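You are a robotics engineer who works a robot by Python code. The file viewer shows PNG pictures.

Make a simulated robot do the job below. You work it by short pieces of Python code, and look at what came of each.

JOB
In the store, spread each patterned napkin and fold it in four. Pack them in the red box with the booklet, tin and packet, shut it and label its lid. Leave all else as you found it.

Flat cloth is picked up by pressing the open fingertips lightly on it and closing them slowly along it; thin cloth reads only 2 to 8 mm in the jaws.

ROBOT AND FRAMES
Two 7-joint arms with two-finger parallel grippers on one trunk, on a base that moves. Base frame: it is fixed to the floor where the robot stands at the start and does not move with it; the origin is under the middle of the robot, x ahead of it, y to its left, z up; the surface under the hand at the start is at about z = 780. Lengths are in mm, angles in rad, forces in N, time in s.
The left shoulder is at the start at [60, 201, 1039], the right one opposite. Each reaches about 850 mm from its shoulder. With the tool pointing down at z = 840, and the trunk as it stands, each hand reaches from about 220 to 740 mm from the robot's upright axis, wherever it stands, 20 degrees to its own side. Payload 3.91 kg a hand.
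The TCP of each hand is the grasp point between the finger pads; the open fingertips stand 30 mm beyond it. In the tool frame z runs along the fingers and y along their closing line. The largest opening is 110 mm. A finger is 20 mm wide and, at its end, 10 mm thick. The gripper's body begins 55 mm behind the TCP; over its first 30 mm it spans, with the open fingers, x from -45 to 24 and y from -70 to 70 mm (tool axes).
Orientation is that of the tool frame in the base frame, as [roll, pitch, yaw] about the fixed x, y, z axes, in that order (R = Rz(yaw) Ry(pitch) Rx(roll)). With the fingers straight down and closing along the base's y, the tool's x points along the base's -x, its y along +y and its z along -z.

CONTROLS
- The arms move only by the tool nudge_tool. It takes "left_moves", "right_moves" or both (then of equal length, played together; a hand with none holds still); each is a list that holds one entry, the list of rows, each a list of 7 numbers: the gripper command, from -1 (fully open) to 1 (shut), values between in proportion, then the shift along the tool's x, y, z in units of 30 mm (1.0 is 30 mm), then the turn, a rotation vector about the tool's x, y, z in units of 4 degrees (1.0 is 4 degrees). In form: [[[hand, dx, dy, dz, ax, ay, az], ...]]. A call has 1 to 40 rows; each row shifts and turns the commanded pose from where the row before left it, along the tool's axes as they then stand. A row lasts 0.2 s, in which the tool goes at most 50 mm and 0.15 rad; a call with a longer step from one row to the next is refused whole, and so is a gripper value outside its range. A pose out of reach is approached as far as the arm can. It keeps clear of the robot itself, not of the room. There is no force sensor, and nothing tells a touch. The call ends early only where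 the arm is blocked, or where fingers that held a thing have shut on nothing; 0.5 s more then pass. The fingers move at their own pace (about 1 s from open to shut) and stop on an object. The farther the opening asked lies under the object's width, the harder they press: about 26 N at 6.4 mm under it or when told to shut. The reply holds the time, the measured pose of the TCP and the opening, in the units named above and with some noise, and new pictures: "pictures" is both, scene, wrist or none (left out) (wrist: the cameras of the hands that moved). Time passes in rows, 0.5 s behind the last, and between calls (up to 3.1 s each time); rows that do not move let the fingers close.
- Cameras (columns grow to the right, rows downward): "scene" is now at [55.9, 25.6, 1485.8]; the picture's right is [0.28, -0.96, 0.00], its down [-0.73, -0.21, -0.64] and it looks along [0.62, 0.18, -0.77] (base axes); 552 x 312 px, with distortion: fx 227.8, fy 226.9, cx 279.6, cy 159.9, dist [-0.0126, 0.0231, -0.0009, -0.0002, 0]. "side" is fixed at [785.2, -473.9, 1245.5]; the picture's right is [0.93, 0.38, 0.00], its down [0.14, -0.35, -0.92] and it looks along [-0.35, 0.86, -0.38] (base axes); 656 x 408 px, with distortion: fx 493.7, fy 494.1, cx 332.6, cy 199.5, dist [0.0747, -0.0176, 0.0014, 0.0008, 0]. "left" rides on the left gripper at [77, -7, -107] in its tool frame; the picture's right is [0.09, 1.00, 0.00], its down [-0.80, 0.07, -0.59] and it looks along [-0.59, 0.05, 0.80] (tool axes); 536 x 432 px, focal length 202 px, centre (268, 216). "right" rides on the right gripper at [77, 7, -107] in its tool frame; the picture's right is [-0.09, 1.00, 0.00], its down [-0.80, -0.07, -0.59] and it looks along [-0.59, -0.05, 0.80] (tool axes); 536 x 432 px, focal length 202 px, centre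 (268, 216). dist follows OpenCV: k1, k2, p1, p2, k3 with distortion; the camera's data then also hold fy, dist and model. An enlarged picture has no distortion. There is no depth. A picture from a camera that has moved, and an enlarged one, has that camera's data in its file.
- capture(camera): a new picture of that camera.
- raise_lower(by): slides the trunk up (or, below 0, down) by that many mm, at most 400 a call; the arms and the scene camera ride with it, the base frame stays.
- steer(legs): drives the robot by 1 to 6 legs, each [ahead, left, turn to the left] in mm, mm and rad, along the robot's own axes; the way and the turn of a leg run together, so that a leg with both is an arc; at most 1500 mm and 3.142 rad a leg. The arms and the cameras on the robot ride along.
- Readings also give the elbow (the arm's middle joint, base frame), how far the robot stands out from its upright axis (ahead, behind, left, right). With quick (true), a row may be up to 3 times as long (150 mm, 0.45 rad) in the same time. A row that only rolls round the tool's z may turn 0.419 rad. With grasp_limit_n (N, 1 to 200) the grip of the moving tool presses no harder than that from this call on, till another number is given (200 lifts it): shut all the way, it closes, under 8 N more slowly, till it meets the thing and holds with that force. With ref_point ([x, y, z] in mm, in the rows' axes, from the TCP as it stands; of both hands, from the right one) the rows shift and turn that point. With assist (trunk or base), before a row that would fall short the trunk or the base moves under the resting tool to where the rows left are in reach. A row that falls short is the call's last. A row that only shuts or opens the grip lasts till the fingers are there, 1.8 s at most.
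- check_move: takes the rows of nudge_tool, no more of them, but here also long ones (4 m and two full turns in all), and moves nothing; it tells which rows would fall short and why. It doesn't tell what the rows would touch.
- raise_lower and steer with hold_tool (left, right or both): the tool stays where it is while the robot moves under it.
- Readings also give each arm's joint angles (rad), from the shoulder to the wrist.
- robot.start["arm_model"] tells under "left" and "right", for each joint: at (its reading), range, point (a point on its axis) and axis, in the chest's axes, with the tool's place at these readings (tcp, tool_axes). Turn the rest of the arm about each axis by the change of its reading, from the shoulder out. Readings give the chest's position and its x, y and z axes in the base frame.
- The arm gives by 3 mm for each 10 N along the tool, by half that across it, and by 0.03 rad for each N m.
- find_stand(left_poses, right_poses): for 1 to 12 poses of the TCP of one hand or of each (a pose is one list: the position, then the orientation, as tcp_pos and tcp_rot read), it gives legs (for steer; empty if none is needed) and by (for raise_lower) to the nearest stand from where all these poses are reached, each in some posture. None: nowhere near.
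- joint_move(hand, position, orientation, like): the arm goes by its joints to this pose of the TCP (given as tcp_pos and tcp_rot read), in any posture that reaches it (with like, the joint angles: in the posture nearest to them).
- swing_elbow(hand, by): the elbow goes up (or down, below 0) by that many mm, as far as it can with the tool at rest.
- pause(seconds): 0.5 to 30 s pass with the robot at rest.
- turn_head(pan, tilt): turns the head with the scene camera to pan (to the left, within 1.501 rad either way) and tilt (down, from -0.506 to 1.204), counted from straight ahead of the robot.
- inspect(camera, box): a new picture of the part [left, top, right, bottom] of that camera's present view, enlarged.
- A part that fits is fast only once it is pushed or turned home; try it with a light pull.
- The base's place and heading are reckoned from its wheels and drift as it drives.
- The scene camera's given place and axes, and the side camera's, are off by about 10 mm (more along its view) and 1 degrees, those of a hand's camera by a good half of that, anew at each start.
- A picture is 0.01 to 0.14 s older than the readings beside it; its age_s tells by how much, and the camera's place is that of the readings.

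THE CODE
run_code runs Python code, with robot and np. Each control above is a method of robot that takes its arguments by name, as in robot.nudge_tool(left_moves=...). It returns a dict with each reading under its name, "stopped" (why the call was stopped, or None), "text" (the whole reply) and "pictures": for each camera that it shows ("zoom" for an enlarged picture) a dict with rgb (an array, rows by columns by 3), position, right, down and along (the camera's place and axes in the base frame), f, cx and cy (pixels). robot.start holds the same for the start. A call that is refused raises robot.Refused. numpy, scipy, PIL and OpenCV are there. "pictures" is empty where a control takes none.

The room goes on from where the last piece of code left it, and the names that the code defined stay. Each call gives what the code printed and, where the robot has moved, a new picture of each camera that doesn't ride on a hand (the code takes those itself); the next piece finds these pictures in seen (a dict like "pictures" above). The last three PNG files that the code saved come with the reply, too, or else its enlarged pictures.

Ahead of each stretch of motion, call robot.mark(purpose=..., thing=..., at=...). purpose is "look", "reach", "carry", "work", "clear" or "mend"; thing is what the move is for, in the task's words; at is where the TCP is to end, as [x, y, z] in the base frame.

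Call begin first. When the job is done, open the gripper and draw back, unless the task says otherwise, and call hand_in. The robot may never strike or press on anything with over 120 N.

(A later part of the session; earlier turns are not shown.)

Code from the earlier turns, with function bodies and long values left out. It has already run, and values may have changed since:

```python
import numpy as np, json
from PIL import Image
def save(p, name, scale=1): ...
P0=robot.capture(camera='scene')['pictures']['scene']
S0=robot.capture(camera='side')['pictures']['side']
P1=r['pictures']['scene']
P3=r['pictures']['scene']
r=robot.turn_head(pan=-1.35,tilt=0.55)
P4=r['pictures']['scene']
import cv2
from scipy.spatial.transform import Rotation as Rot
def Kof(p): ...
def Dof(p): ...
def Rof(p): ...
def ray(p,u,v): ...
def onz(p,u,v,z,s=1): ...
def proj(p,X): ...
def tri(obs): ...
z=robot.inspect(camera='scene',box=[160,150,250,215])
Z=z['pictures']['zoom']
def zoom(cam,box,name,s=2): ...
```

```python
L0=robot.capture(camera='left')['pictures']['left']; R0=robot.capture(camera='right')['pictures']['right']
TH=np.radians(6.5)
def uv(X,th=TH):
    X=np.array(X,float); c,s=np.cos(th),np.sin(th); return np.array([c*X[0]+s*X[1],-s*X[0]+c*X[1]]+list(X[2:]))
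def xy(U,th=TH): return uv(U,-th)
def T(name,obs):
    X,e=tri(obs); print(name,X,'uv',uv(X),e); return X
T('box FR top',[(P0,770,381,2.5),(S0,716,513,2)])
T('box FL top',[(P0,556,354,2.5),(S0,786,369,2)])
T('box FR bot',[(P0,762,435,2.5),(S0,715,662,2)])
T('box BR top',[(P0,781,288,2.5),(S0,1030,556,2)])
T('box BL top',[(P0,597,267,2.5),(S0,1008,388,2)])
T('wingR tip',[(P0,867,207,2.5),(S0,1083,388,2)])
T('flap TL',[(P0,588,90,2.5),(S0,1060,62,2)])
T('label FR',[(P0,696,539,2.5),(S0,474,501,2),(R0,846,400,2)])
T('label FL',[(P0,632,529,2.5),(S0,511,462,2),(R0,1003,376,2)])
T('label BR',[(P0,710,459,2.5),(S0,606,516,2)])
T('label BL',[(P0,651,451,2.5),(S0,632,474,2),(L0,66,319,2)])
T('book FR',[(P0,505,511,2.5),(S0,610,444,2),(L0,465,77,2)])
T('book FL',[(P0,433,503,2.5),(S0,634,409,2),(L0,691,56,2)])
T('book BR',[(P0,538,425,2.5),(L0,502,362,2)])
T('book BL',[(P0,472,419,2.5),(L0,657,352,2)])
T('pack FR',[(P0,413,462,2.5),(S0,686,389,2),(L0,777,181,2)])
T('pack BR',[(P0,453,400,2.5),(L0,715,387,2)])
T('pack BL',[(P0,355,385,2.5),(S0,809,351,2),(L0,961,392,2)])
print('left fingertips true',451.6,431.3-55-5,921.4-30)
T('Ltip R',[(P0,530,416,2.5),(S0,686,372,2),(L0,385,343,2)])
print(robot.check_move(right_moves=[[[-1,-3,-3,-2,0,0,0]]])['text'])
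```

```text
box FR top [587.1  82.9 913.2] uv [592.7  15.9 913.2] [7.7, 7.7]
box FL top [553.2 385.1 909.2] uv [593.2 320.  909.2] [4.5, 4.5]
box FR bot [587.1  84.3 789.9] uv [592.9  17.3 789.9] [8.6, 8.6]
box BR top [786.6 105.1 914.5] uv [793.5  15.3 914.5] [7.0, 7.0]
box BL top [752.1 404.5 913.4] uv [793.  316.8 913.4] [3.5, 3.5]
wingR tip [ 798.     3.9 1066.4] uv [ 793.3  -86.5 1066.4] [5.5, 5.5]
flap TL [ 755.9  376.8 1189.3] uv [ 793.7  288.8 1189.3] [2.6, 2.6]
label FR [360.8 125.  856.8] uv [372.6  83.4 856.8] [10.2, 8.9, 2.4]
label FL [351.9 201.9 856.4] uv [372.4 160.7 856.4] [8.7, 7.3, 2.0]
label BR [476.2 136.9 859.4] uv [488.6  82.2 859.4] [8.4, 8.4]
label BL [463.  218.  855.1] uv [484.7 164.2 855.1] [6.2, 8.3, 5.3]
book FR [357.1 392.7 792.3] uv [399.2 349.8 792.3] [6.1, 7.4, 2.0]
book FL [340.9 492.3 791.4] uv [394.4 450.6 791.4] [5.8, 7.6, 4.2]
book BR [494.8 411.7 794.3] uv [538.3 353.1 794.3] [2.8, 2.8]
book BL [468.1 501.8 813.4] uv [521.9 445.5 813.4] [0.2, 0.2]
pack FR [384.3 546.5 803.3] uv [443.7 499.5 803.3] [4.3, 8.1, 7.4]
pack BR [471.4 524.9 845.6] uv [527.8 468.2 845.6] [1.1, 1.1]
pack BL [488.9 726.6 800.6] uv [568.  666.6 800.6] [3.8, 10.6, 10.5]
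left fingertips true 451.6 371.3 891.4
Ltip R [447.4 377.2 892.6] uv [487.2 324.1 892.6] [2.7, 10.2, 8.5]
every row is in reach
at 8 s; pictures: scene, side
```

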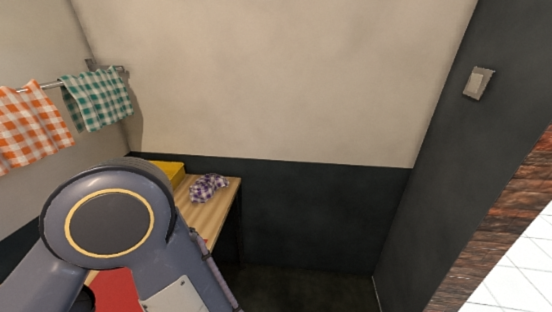

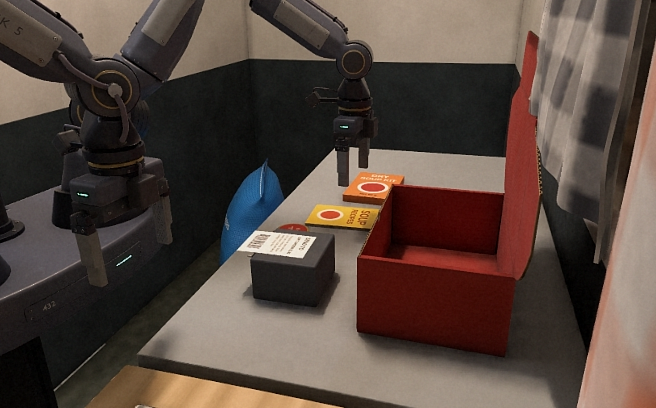

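```python
from scipy.interpolate import CubicHermiteSpline, PchipInterpolator
from PIL import ImageDraw
RD=Rot.from_matrix(np.diag([-1.,1,-1]))
def Rz(a): return Rot.from_euler('z',a,degrees=True)
def Ry(a): return Rot.from_euler('y',a,degrees=True)
def Rx(a): return Rot.from_euler('x',a,degrees=True)
last=r
cmd={}; grip={'left':-1.,'right':-1.}
def meas(h,r=None):
    r=r or last; return np.array(r[h+'_tcp_pos'],float),Rot.from_euler('xyz',r[h+'_tcp_rot'])
def sync(hs=('left','right')):
    for h in hs: cmd[h]=meas(h)
sync()
def G(w): return float(np.clip(1-2*w/110.,-1,1))
def W(p=None,R=None,w=None,t=None): return dict(p=None if p is None else np.array(p,float),R=R,w=w,t=t)
def _fill(h,wps):
    p,R=cmd[h]; g=grip[h]; out=[(p,R,g)]
    for w in wps:
        p=p if w['p'] is None else w['p']; R=R if w['R'] is None else w['R']; g=g if w['w'] is None else G(w['w'])
        out.append((p,R,g))
    return out
def _spl(t,Y):
    d=PchipInterpolator(t,Y).derivative()(t); d[0]=0; d[-1]=0
    return CubicHermiteSpline(t,Y,d)
def plan(L=None,R=None,v=30,wv=0.09):
    hs={h:w for h,w in (('left',L),('right',R)) if w}
    K={h:_fill(h,w) for h,w in hs.items()}; n=len(list(K.values())[0])
    dt=[]
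    for i in range(1,n):
        d=0.5
        for h,k in K.items():
            d=max(d,np.linalg.norm(k[i][0]-k[i-1][0])/v,(k[i][1]*k[i-1][1].inv()).magnitude()/wv,hs[h][i-1]['t'] or 0)
        dt.append(d)
    t=np.r_[0,np.cumsum(dt)]; N=int(np.ceil(t[-1]-1e-6))
    while True:
        ts=np.linspace(0,t[-1],N+1); out={}; ok=True
        for h,k in K.items():
            P=_spl(t,np.array([a[0] for a in k]))(ts); g=np.interp(ts,t,[a[2] for a in k])
            ang=np.r_[0,np.cumsum([(k[i][1]*k[i-1][1].inv()).magnitude()+1e-9 for i in range(1,n)])]
            s=np.interp(_spl(t,ang)(ts),ang,np.arange(n)); Rs=[]
            for x in s:
                i=min(int(x),n-2); Rs.append(Rot.from_rotvec((k[i+1][1]*k[i][1].inv()).as_rotvec()*(x-i))*k[i][1])
            out[h]=[(P[j],Rs[j],float(g[j])) for j in range(1,N+1)]
            for j in range(N):
                if np.linalg.norm(P[j+1]-P[j])>48 or (Rs[j+1]*Rs[j].inv()).magnitude()>0.145: ok=False
        if ok: return out
        N+=1
def rows_of(h,seq,start=None):
    p,R=start or cmd[h]; rows=[]
    for q,S,g in seq:
        rows.append([float(np.clip(g,-1,1))]+list(map(float,R.inv().apply(q-p)/30))+list(map(float,np.degrees((R.inv()*S).as_rotvec())/4))); p,R=q,S
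    return rows
def status(hs=('left','right')):
    for h in hs:
        p,R=meas(h); c=cmd[h]
        print(h,'uvz',uv(p),'err',uv(p-c[0]),'rot err %.1f'%np.degrees((R*c[1].inv()).magnitude()),'w',last[h+'_grip_width'],'elbow',uv(last[h+'_elbow']).round(),'q',last[h+'_joint angles'])
def play(seqs,pictures=None,quiet=False,**kw):
    global last
    N=len(list(seqs.values())[0])
    for a in range(0,N,40):
        args={h+'_moves':[rows_of(h,s[a:a+40])] for h,s in seqs.items()}
        if pictures: args['pictures']=pictures
        last=robot.nudge_tool(**args,**kw)
        for h,s in seqs.items():
            e=s[a:a+40][-1]; cmd[h]=(e[0],e[1]); grip[h]=e[2]
        if last['stopped']:
            print('STOPPED',last['stopped']); status(seqs.keys()); sync(seqs.keys()); return False
    if not quiet: print('rows',N,'t',last['time_s']); status(seqs.keys())
    return True
def go(L=None,R=None,v=30,wv=0.09,**kw): return play(plan(L,R,v,wv),**kw)
def chk(L=None,R=None):
    args={h+'_moves':[rows_of(h,_fill(h,w)[1:])] for h,w in (('left',L),('right',R)) if w}
    t=robot.check_move(**args)['text']; print(t); return t
def mark(purpose,thing,at): robot.mark(purpose=purpose,thing=thing,at=[float(a) for a in at])
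def topview(p,z,ur,vr,name=None,s=2.,grid=50,pts=None):
    H=int((ur[1]-ur[0])*s); Wd=int((vr[1]-vr[0])*s)
    uu,vv=np.meshgrid(ur[1]-(np.arange(H)+.5)/s,vr[1]-(np.arange(Wd)+.5)/s,indexing='ij')
    c,sn=np.cos(TH),np.sin(TH)
    X=np.stack([c*uu-sn*vv,sn*uu+c*vv,np.full_like(uu,z)],-1).reshape(-1,3)
    C=(X-np.array(p['position']))@Rof(p); zc=np.maximum(C[:,2],1e-3); x=C[:,0]/zc; y=C[:,1]/zc
    k1,k2,p1,p2,k3=Dof(p); r2=x*x+y*y; f=1+k1*r2+k2*r2**2+k3*r2**3
    xd=x*f+2*p1*x*y+p2*(r2+2*x*x); yd=y*f+p1*(r2+2*y*y)+2*p2*x*y; K=Kof(p)
    mx=(K[0,0]*xd+K[0,2]).reshape(H,Wd).astype(np.float32); my=(K[1,1]*yd+K[1,2]).reshape(H,Wd).astype(np.float32)
    im=cv2.remap(np.array(p['rgb']).astype(np.uint8),np.clip(mx,-9,5000),np.clip(my,-9,5000),cv2.INTER_CUBIC)
    if name is None: return im
    I=Image.fromarray(im); d=ImageDraw.Draw(I,'RGBA')
    for u in range(int(np.ceil(ur[0]/grid)*grid),int(ur[1])+1,grid):
        y=(ur[1]-u)*s; d.line([(0,y),(Wd,y)],fill=(0,255,255,70)); d.text((2,y-11),str(u),fill=(0,255,255,255))
    for v in range(int(np.ceil(vr[0]/grid)*grid),int(vr[1])+1,grid):
        x=(vr[1]-v)*s; d.line([(x,0),(x,H)],fill=(0,255,255,70)); d.text((x+2,2),str(v),fill=(0,255,255,255))
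    for q in (pts or []):
        x=(vr[1]-q[1])*s; y=(ur[1]-q[0])*s; d.ellipse([x-4,y-4,x+4,y+4],outline=(0,255,0,255))
    I.save(name); return im
mark('reach','patterned napkin',[380,-260,1010])
go(L=[W([400,260,1010],RD)],R=[W([380,-260,1010],RD)])
print(last['stands out'])
```

```text
rows 9 t 11.0
left uvz [ 425.7  212.7 1010.2] err [-1.1 -0.4  0.2] rot err 0.0 w 110.0 elbow [ 157.  302. 1350.] q [0.044, 0.185, 0.07, 1.874, -0.405, 1.126, 0.209]
right uvz [ 346.5 -302.1 1010.1] err [-1.6 -0.7  0.1] rot err 0.1 w 110.0 elbow [  66. -327. 1353.] q [0.021, 0.127, 0.038, 1.941, -0.398, 1.114, 0.202]
[440.0, 290.0, 380.0, 380.0]
at 11 s; pictures: scene, side
```

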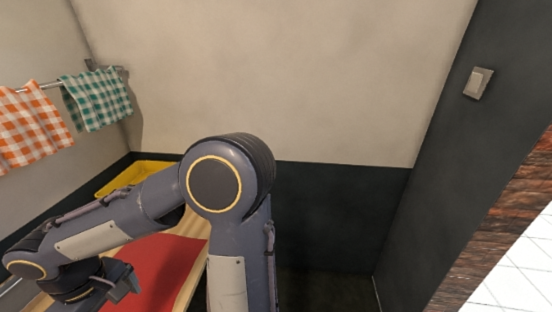

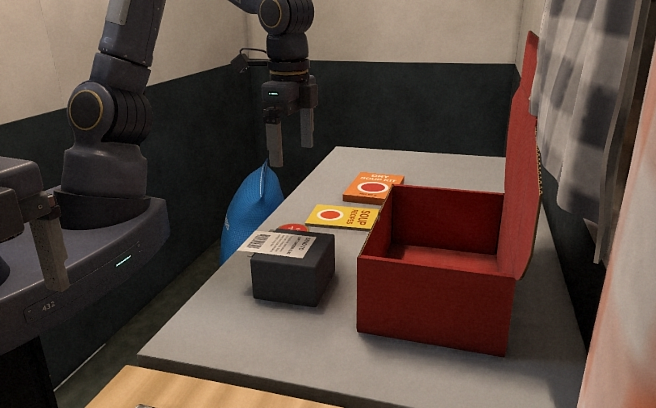

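```python
mark('reach','patterned napkin',xy([370,-860,1010]))
last=robot.steer(legs=[[26,-598,float(TH)]]); sync(); print(last['text'])
last=robot.turn_head(pan=-0.15,tilt=0.95)
P5=last['pictures']['scene']; save(P5,'a.png',2.5)
topview(P5,780,(250,950),(-1120,-100),'b.png',1.3)
```

```text
time_s: 14.5
left_tcp_pos: [425.0, -293.8, 1010.5]
left_tcp_rot: [3.142, 0.0, -3.037]
left_grip_width: 110.0
left_joint angles: [0.042, 0.183, 0.07, 1.873, -0.405, 1.127, 0.211]
left_elbow: [143.0, -265.0, 1350.0]
right_tcp_pos: [458.8, -812.7, 1010.3]
right_tcp_rot: [3.142, 0.0, -3.037]
right_grip_width: 110.0
right_joint angles: [0.019, 0.127, 0.04, 1.941, -0.398, 1.114, 0.204]
right_elbow: [191.0, -898.0, 1353.0]
trunk travel left (down, up): [-483.0, 107.0]
robot x, y, heading: [57.2, -592.4, 0.101]
stands out: [440.0, 290.0, 380.0, 380.0]
chest position: [56.7, -593.1, 1038.5]
chest axes: [[0.9946, 0.1041, -0.0013], [-0.1041, 0.9946, -0.0003], [0.0012, 0.0005, 1.0]]
head pan, tilt: [-1.349, 0.548]
at 16 s; pictures: scene, side, a.png, b.png
```

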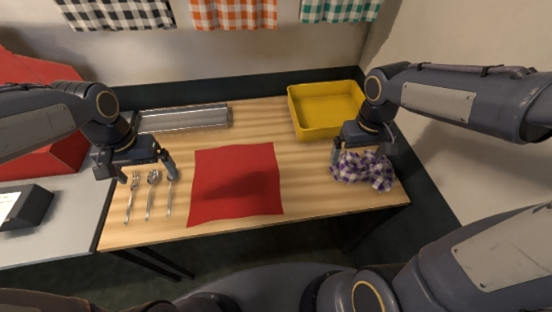

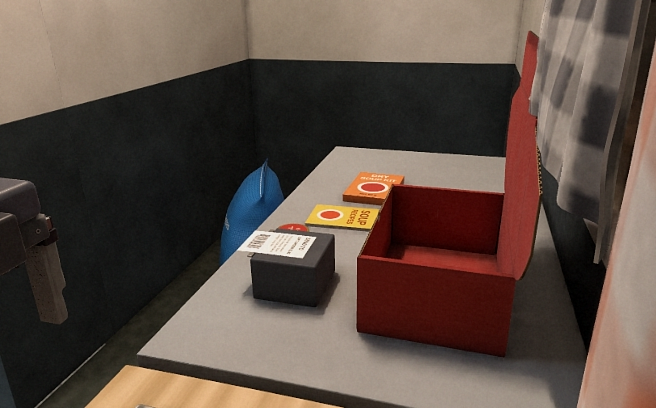

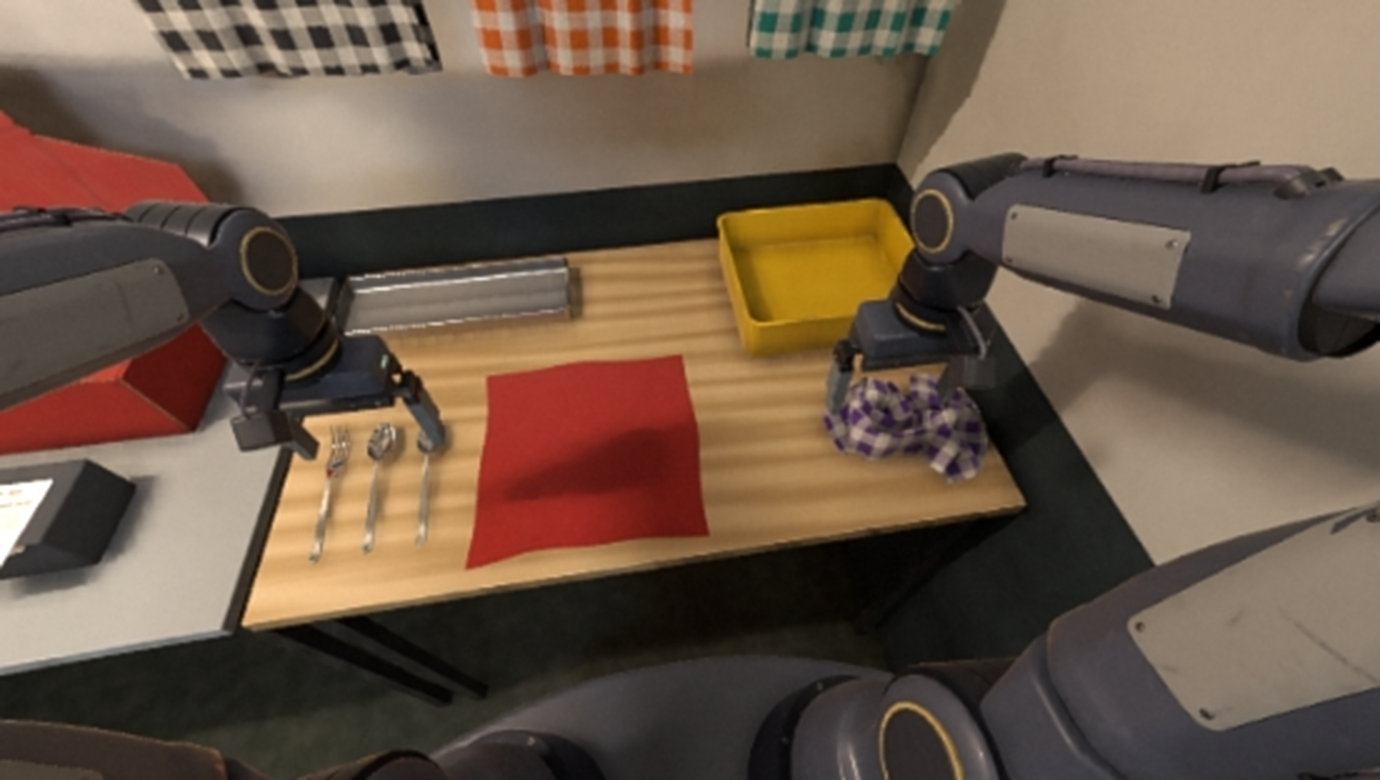

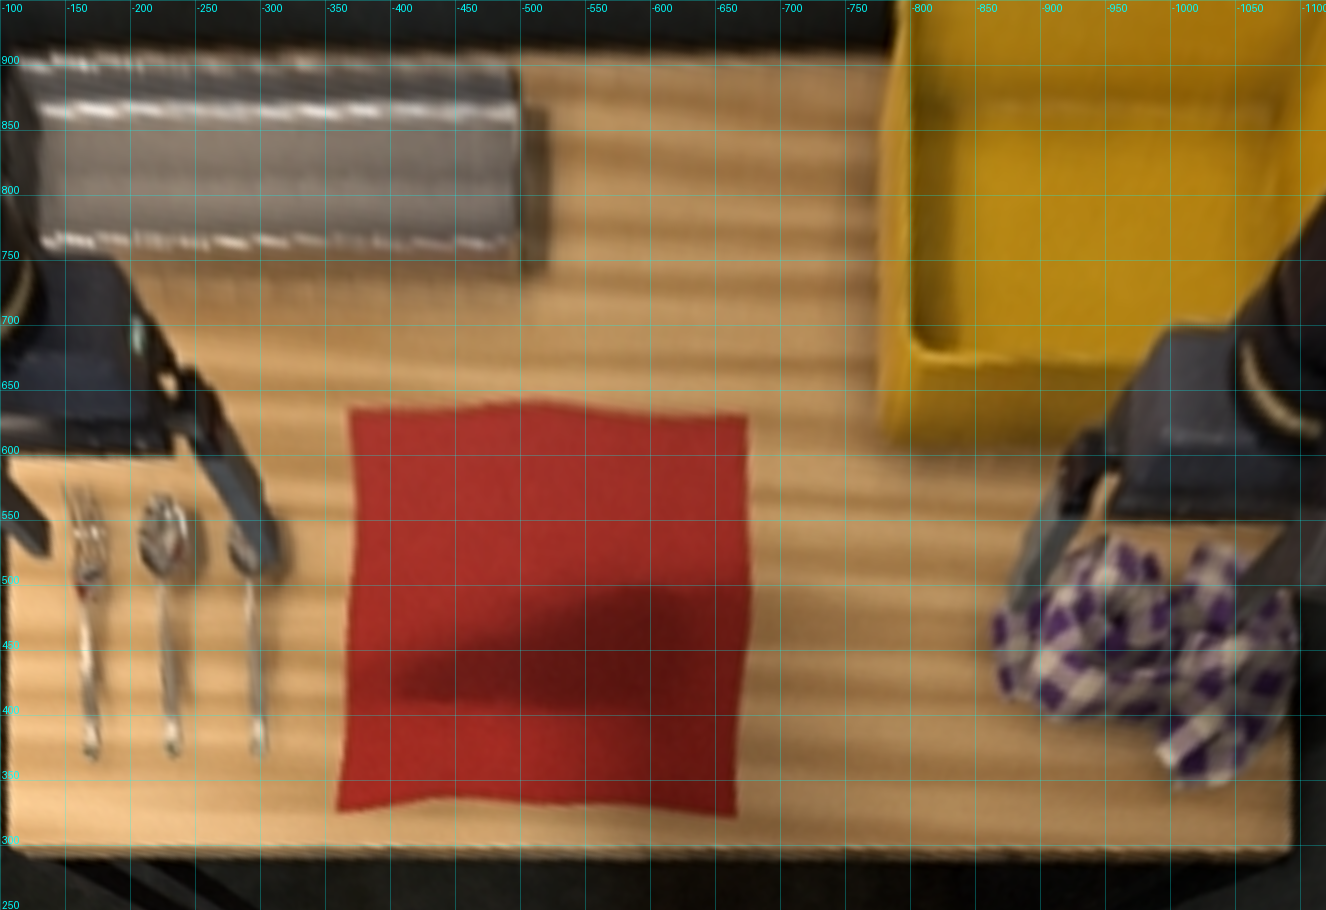

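```python
Z1=zoom('scene',[315,140,407,196],'a.png',2.4)
R1=robot.capture(camera='right')['pictures']['right']; save(R1,'b.png',2)
Z2=zoom('scene',[170,0,390,60],'c.png',2.4)
```

```text
at 16 s; pictures: a.png, b.png, c.png
```

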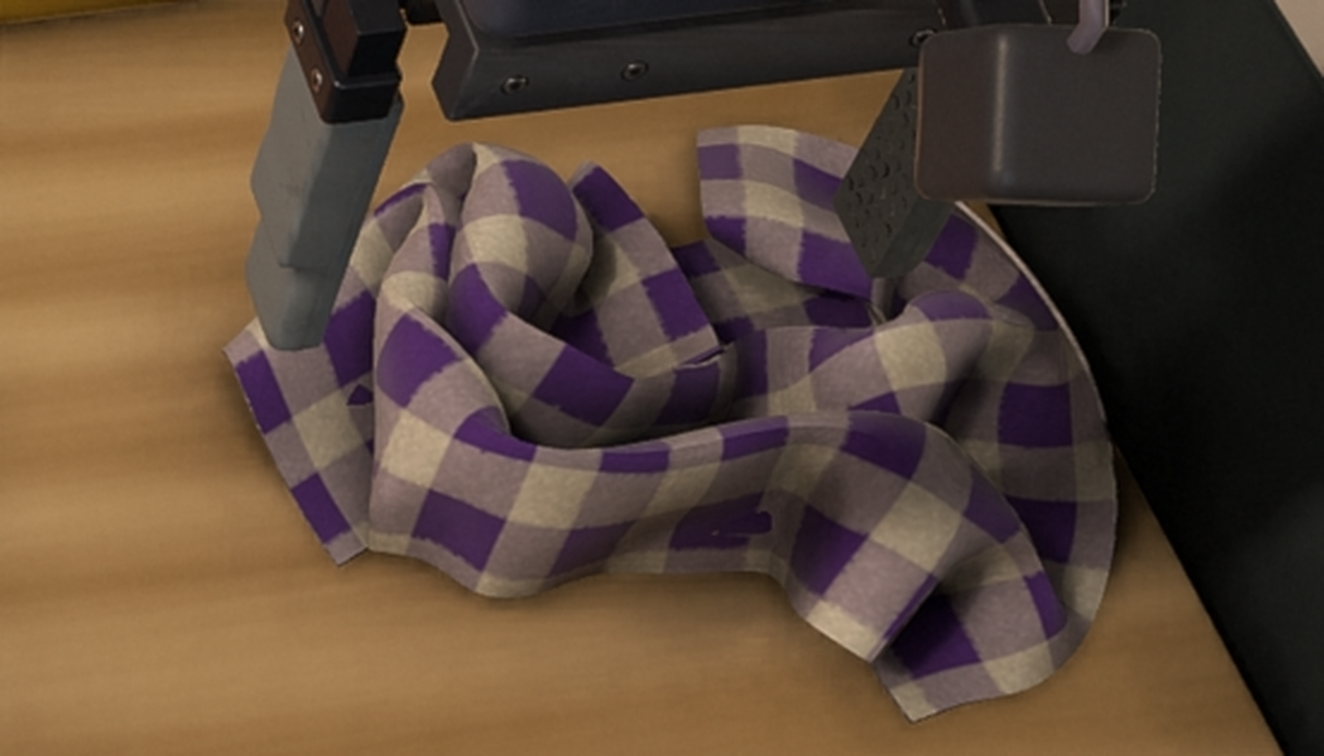

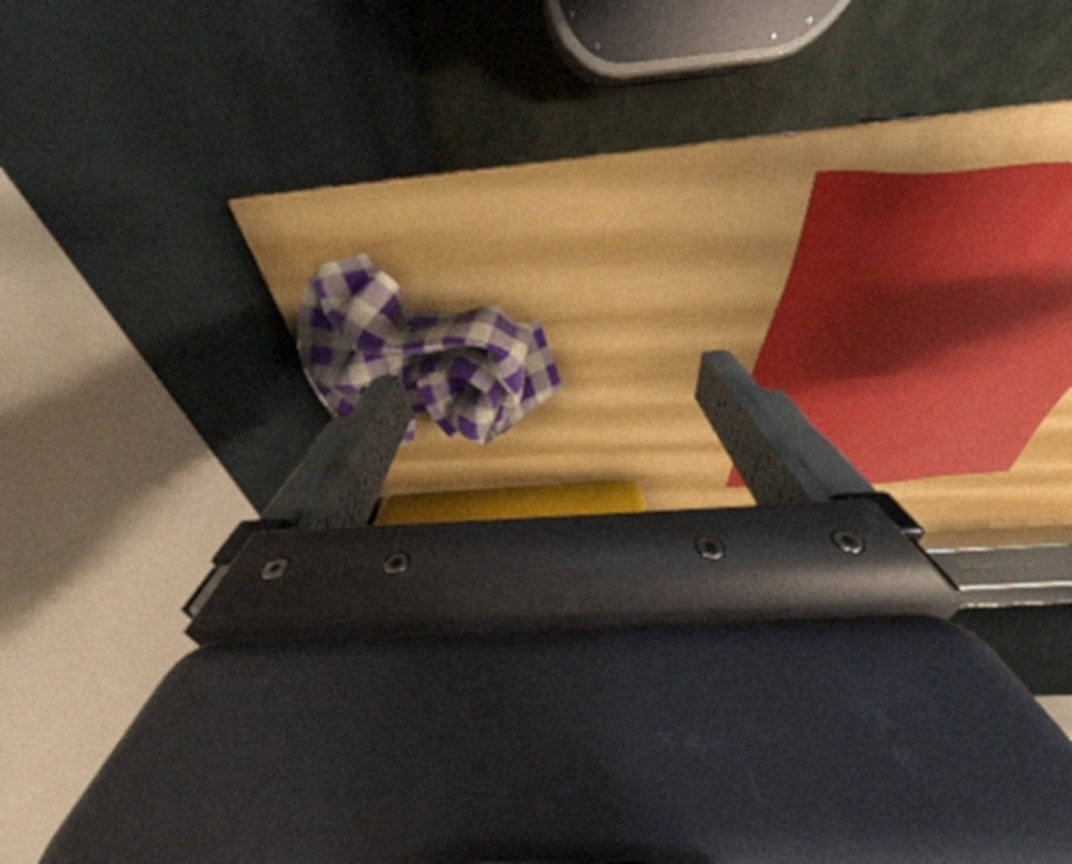

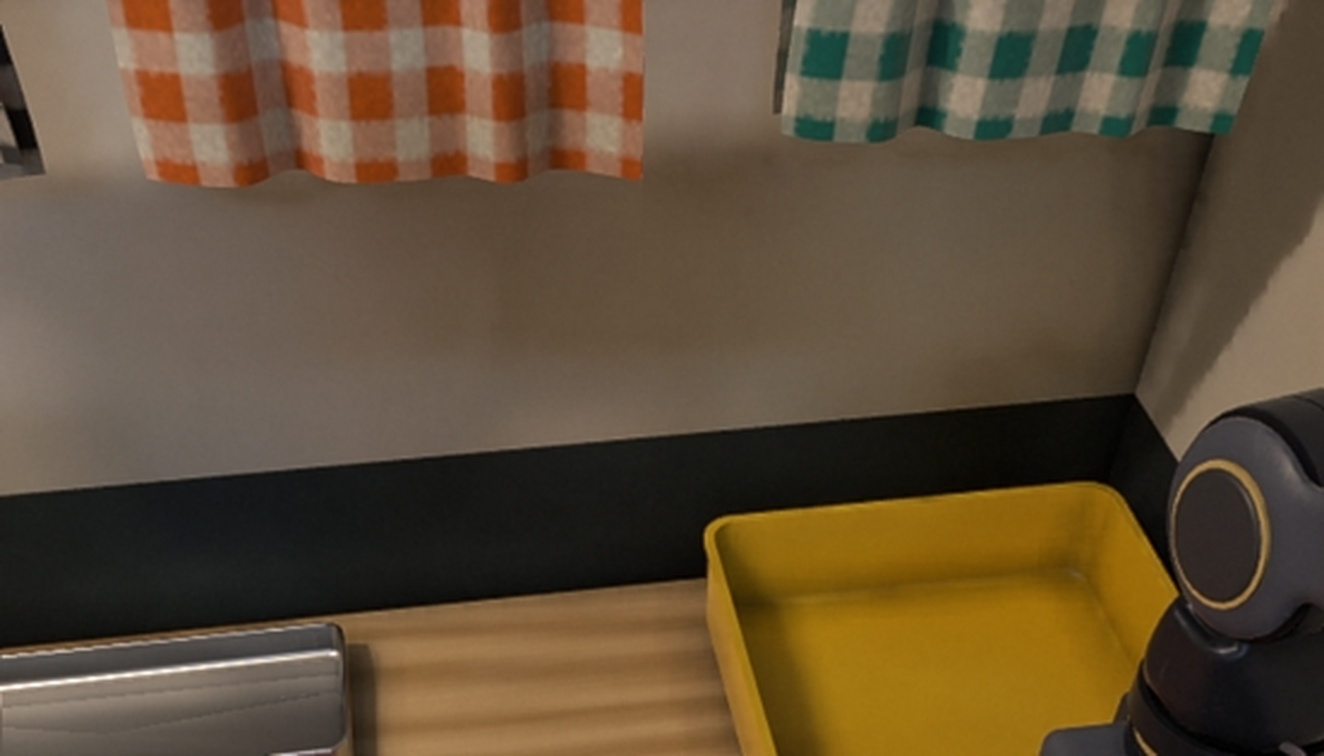

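```python
ZR=zoom('right',[140,115,290,235],'a.png',2.4)
Z3=zoom('scene',[326,146,372,184],'b.png',2.4)
Z4=zoom('scene',[358,146,404,196],'c.png',2.4)
print(ZR['rgb'].shape,Z3['rgb'].shape,Z4['rgb'].shape)
```

```text
(432, 536, 3) (315, 552, 3) (315, 552, 3)
at 16 s; pictures: a.png, b.png, c.png
```

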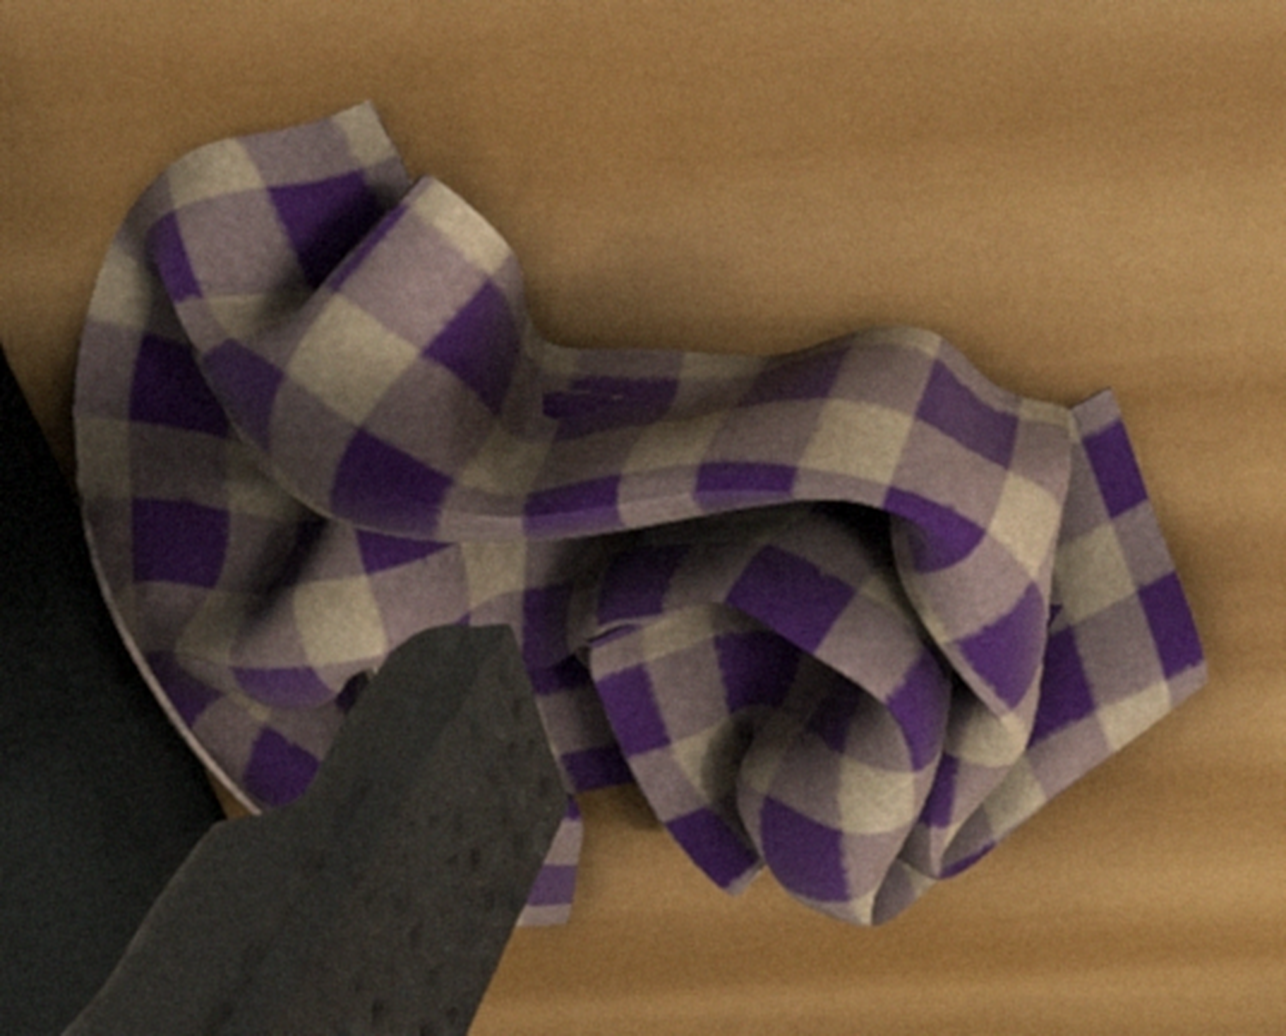

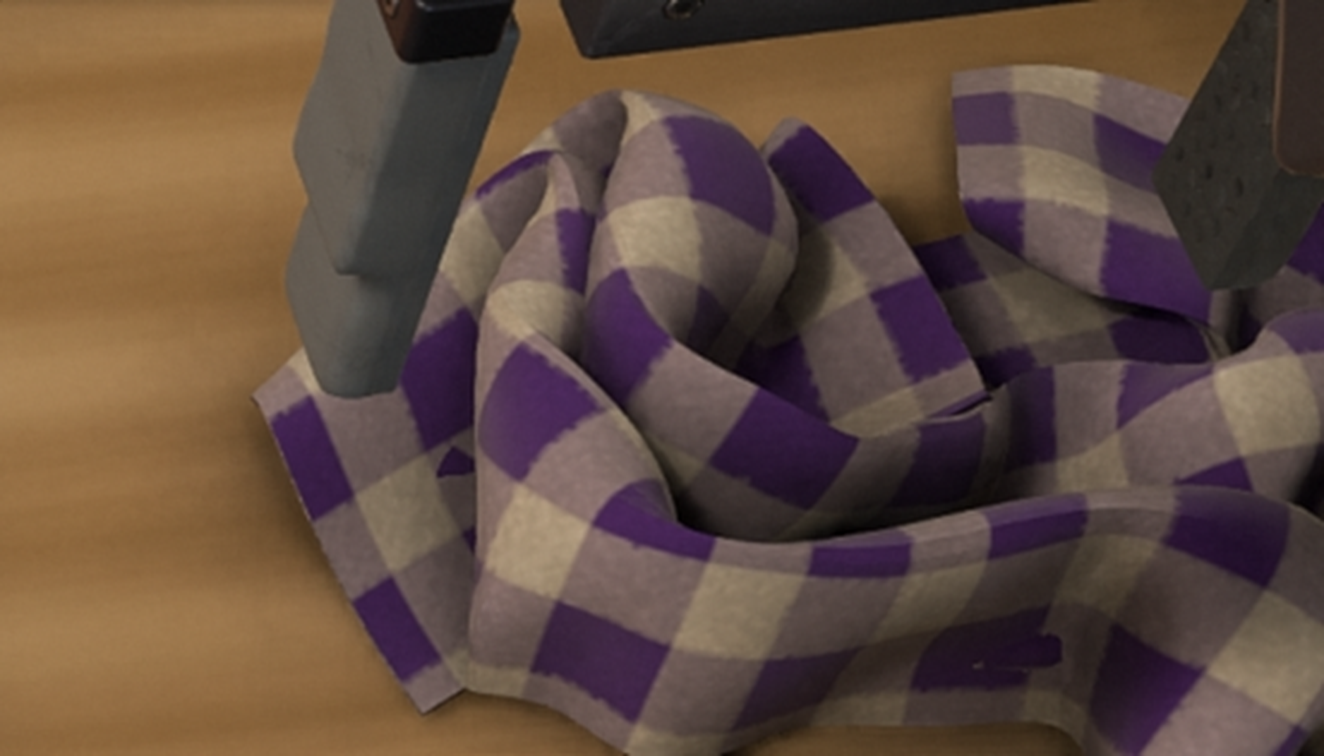

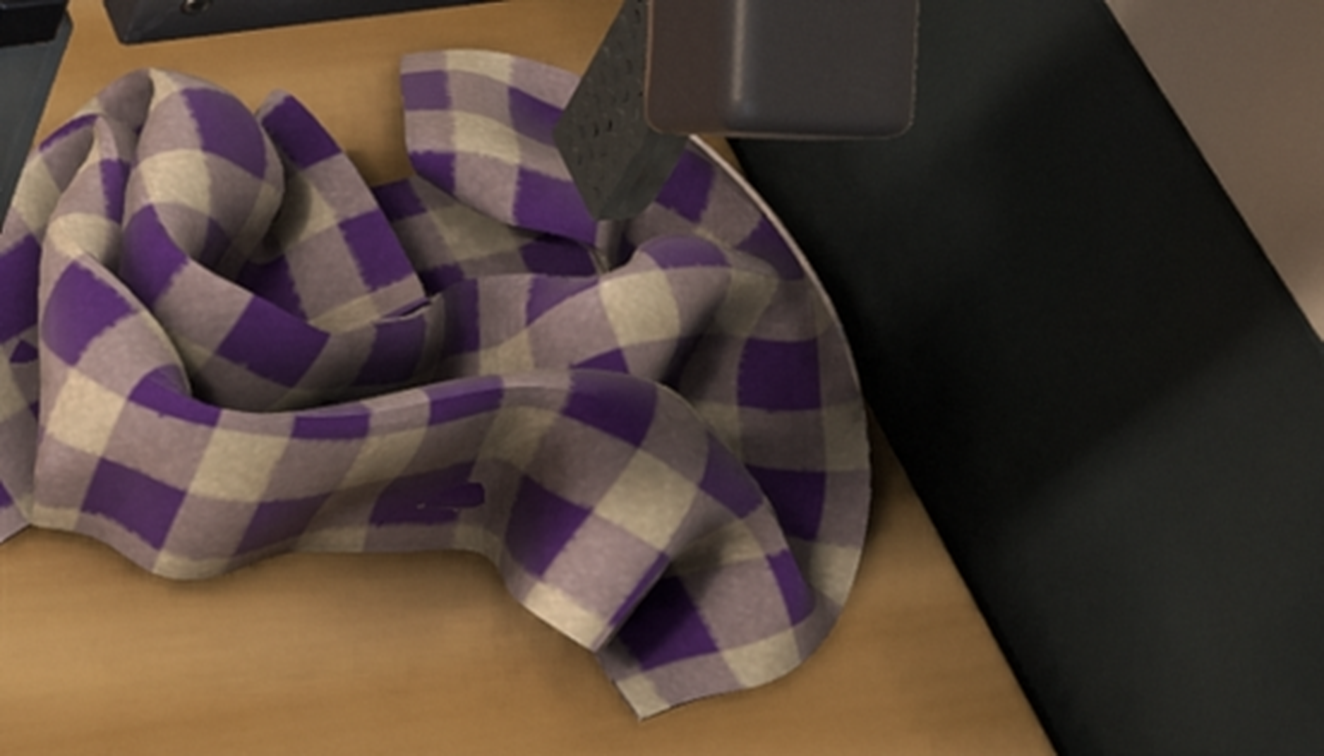

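```python
s=2.4
A=T('A',[(Z1,912,720,s),(ZR,369,100,s)])
B=T('B',[(Z1,697,131,s),(ZR,567,924,s)])
C=T('C',[(Z1,338,565,s),(ZR,1112,388,s)])
T('Cfold',[(Z1,222,350,s),(ZR,1206,682,s)])
T('Dfold',[(Z1,590,163,s),(ZR,732,893,s)])
T('frontfold',[(Z1,872,660,s),(ZR,428,178,s)])
T('edge',[(Z1,370,550,s),(ZR,1072,408,s)])
a=T('k1',[(Z1,438,482,s),(ZR,937,360,s)])
a=T('chkA',[(Z3,558,601,s),(ZR,1008,468,s)]);b=T('chkB',[(Z3,669,645,s),(ZR,912,418,s)]); print(np.linalg.norm(a-b))
a=T('chkA',[(Z4,740,405,s),(ZR,130,421,s)]);
T('table corner',[(P5,1026,507,2.5),(R1,230,200,2)])
T('red FR',[(P5,708,535,2.5),(R1,816,172,2)])
T('red BR',[(P5,682,355,2.5),(R1,728,487,2)])
print('wall/floor',uv(onz(R1,414,55,0,2)),uv(onz(R1,410,5,0,2)), uv(onz(R1,420,130,0,2)))
T('dado corner',[(P5,897,163,2.5),(P1,703,302,2.5),(P4,327,379,2.5)])
T('bin rim FL',[(P5,750,322,2.5),(P1,625,372,2.5)])
T('bin rim FR',[(P4,462,407,2.5),(P5,955,305,2.5)])
for q in [(0,160),(100,280),(200,410)]:
    print('dado',uv(onz(R1,*q,830,2)))
print('dado scene',uv(onz(P5,1150,560,830,2.5)),uv(onz(P5,1030,370,830,2.5)))
```

```text
A [ 456.8 -955.1  773.9] uv [  345.8 -1000.7   773.9] [7.2, 7.2]
B [ 559.8 -898.9  890.8] uv [ 454.5 -956.5  890.8] [1.0, 1.0]
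C [ 495.2 -812.   804.9] uv [ 400.1 -862.8  804.9] [5.4, 5.4]
Cfold [ 549.4 -790.8  821.8] uv [ 456.4 -847.9  821.8] [3.2, 3.2]
Dfold [ 553.8 -871.4  888.5] uv [ 451.6 -928.5  888.5] [1.6, 1.6]
frontfold [ 464.1 -939.1  795.6] uv [ 354.8 -985.6  795.6] [7.5, 7.5]
edge [ 497.1 -819.5  809.3] uv [ 401.2 -870.5  809.3] [5.7, 5.7]
k1 [ 487.5 -835.2  839.6] uv [ 389.8 -885.   839.6] [5.6, 5.6]
chkA [ 498.4 -829.7  835.2] uv [ 401.3 -880.8  835.2] [5.0, 5.0]
chkB [ 490.8 -846.7  832.4] uv [ 391.8 -896.8  832.4] [5.4, 5.4]
18.883473213515302
chkA [ 492.1 -969.1  848. ] uv [  379.2 -1018.5   848. ] [0.2, 0.2]
table corner [  429.  -1069.5   740.6] uv [  305.2 -1111.2   740.6] [5.6, 5.6]
red FR [ 396.1 -622.9  785.4] uv [ 323.  -663.7  785.4] [3.8, 3.8]
red BR [ 686.6 -600.3  797.9] uv [ 614.2 -674.2  797.9] [0.5, 0.5]
wall/floor [  133.1 -1088.4     0. ] [   62.9 -1076.4     0. ] [  253.9 -1108.9     0. ]
dado corner [ 1044.7 -1003.    891.1] uv [  924.4 -1114.8   891.1] [1.0, 6.5, 6.7]
bin rim FL [ 831.5 -681.2  834.5] uv [ 749.  -771.   834.5] [90.6, 90.6]
bin rim FR [  746.1 -1037.4   835.1] uv [  623.9 -1115.2   835.1] [6.2, 6.2]
dado [  268.1 -1168.6   830. ]
dado [  338.2 -1160.5   830. ]
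dado [  446.6 -1154.9   830. ]
dado scene [  188.5 -1164.9   830. ] [  476.5 -1168.9   830. ]
at 16 s; pictures: none, as the robot has not moved
```

```python
for nm,z1,zr,z0 in [('A',(912,720),(369,100),(776,358)),('B',(697,131),(567,924),(453,313)),('C',(338,565),(1112,388),(563,512)),('Cfold',(222,350),(1206,682),(422,508)),('frontfold',(872,660),(428,178),(746,344))]:
    T(nm,[(Z1,*z1,s),(ZR,*zr,s),(Z,*z0,2)])
    T('   hand+old',[(ZR,*zr,s),(Z,*z0,2)])
    print('   hand z785',uv(onz(ZR,*zr,785,s)),'scene z785',uv(onz(Z1,*z1,785,s)))
T('table corner',[(R1,230,200,2),(Z,899,269,2)])
print(uv(onz(R1,230,200,780,2)),uv(onz(P5,1026,507,780,2.5)),uv(onz(Z,899,269,780,2)))
def U(u,v,z): return xy([u,v,z])
def O(yaw=0,lean=0,side=0):
    # yaw about z from room axes; lean>0: fingertips lead forward(+u); side>0: fingertips lead to the left(+v)
    return Rz(np.degrees(TH))*Rx(side)*Ry(-lean)*Rz(yaw)*RD
print(O(0,30,0).apply([0,0,1]),O(0,0,30).apply([0,0,1]))
chk(L=[W(U(400,-865,830),O(0,0,-25))],R=[W(U(350,-1000,830),O(0,0,0))])
chk(L=[W(U(400,-865,830),O(0,0,0))])
chk(L=[W(U(400,-865,830),O(-60,0,-25))])
chk(L=[W(U(500,-990,830),O(-60,10,-35))])
```

```text
A [ 455.9 -952.   780.6] uv [ 345.2 -997.5  780.6] [8.1, 6.5, 2.7]
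   hand+old [ 455.2 -943.1  788. ] uv [ 345.5 -988.5  788. ] [1.1, 1.1]
   hand z785 [ 347.1 -989.4  785. ] scene z785 [  338.2 -1001.4   785. ]
B [ 642.  -944.3  786.6] uv [  531.  -1010.9   786.6] [7.9, 5.6, 2.6]
   hand+old [ 639.6 -936.9  791.8] uv [  529.5 -1003.3   791.8] [0.0, 0.0]
   hand z785 [  534.5 -1006.4   785. ] scene z785 [  527.6 -1018.3   785. ]
C [ 505.7 -813.6  785.3] uv [ 410.3 -865.6  785.3] [8.0, 4.8, 3.5]
   hand+old [ 507.  -809.3  787.1] uv [ 412.1 -861.5  787.1] [0.1, 0.1]
   hand z785 [ 413.1 -861.5  785. ] scene z785 [ 405.  -871.7  785. ]
Cfold [ 566.9 -792.   795.3] uv [ 473.6 -851.1  795.3] [7.5, 4.3, 3.6]
   hand+old [ 568.  -788.   796.2] uv [ 475.1 -847.2  796.2] [0.1, 0.1]
   hand z785 [ 481.7 -847.1  785. ] scene z785 [ 475.6 -860.9  785. ]
frontfold [ 463.8 -936.9  800.2] uv [ 354.8 -983.4  800.2] [8.5, 6.7, 2.8]
   hand+old [ 463.2 -928.2  807.4] uv [ 355.1 -974.7  807.4] [1.1, 1.1]
   hand z785 [ 361.2 -983.2  785. ] scene z785 [ 356.  -998.3  785. ]
table corner [  421.1 -1033.5   787.1] uv [  301.4 -1074.6   787.1] [2.0, 2.0]
[  303.4 -1078.    780. ] [  291.9 -1090.9   780. ] [  303.1 -1085.8   780. ]
[ 0.5  0.1 -0.9] [-0.1  0.5 -0.9]
every row is in reach
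left hand would fall short: row 1 (row 1: the arm would meet the other arm; short by 117.0 mm and 0.0 rad; no clear posture reaches the last pose from here; it does with the base 100.0 mm ahead and 0.0 to the left; it does with the tool turned by [-0.209, 0.157, 0.0] rad about the base axes; with assist the robot looks for a place from which the rows are in reach)
left hand would fall short: row 1 (row 1: the arm would meet the other arm; short by 48.0 mm and 0.105 rad; the last pose is in reach with the trunk moved by 100.0 mm; with assist the robot looks for a place from which the rows are in reach)
every row is in reach
at 16 s; pictures: scene, side
```

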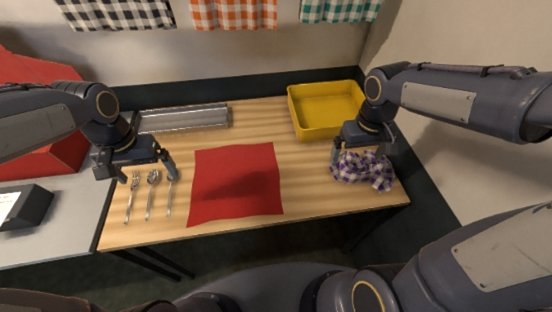

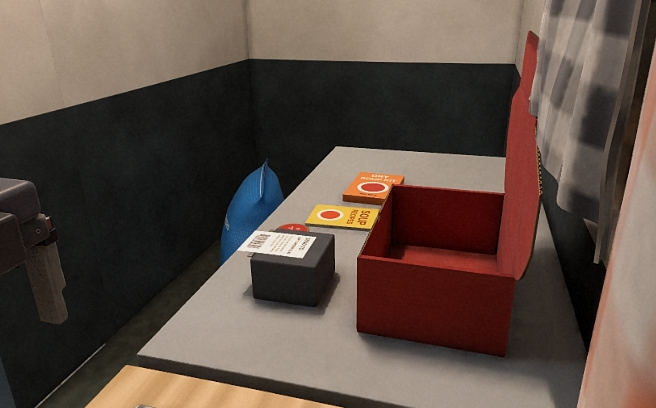

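```python
topview(ZR,785,(320,560),(-1100,-820),'a.png',4,grid=20)
for yaw in (20,-160):
    chk(R=[W(U(355,-1010,880),O(yaw/2)),W(U(355,-1010,810),O(yaw))])
```

```text
every row is in reach
every row is in reach
at 16 s; pictures: scene, side, a.png
```

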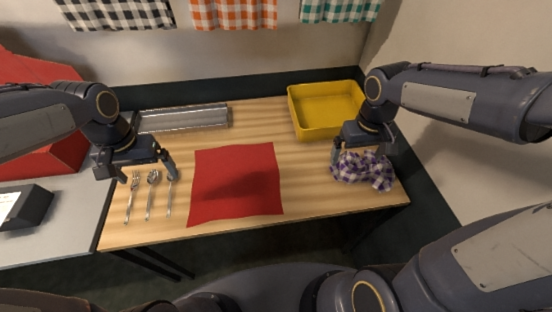

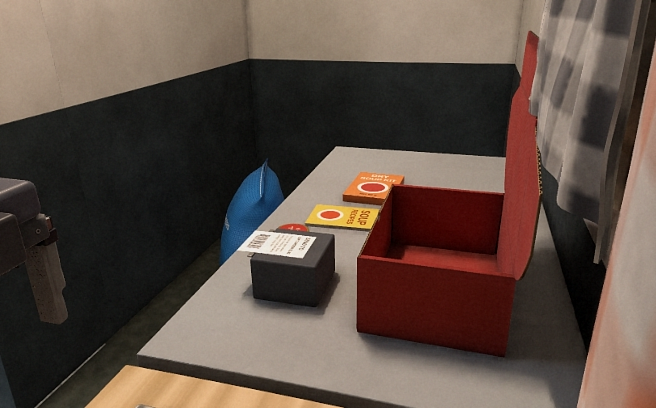

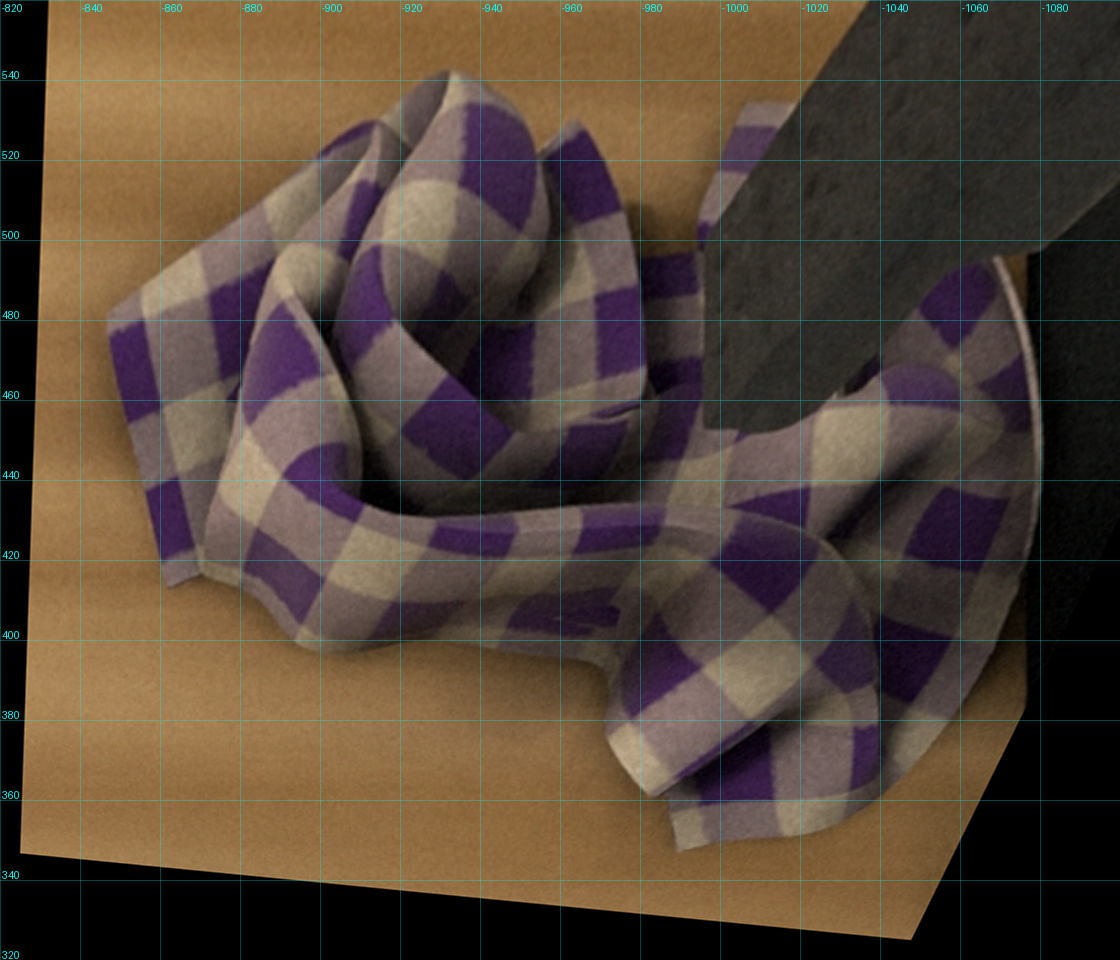

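```python
mark('reach','patterned napkin, front right corner',U(357,-1013,868))
go(L=[W(U(400,-560,990),O(0),80),W(U(410,-700,940),O(0),34)],R=[W(U(358,-985,945),O(12),60),W(U(357,-1011,868),O(20),34)],v=26)
def cap(c): return robot.capture(camera=c)['pictures'][c]
def around(cam,X,half,name=None,s=2.4):
    p=cap(cam); q=proj(p,X)[0]; H,Wd=p['rgb'].shape[:2]; hw=half; hh=half*H/Wd
    x0=int(np.clip(q[0]-hw,0,Wd-2*hw)); y0=int(np.clip(q[1]-hh,0,H-2*hh))
    z=robot.inspect(camera=cam,box=[x0,y0,int(x0+2*hw),int(y0+2*hh)])['pictures']['zoom']
    if name: save(z,name,s)
    return z
ZR2=around('right',U(370,-1000,800),110,'a.png',2)
ZL2=around('left',U(420,-920,790),100,'b.png',2)
topview(ZR2,785,(310,430),(-1090,-940),'c.png',6,grid=10)
```

```text
rows 15 t 20.4
left uvz [ 410.3 -700.7  939.6] err [ 0.3 -0.7 -0.4] rot err 0.1 w 33.9 elbow [ 265. -463. 1290.] q [-0.6, 0.887, 0.19, 1.471, -0.459, 1.087, 1.028]
right uvz [  357.6 -1011.8   868.5] err [ 0.6 -0.8  0.5] rot err 0.2 w 33.9 elbow [ 163. -957. 1314.] q [0.429, 0.393, -0.131, 1.904, -0.391, 0.7, -0.62]
at 20 s; pictures: scene, side, a.png, b.png, c.png
```

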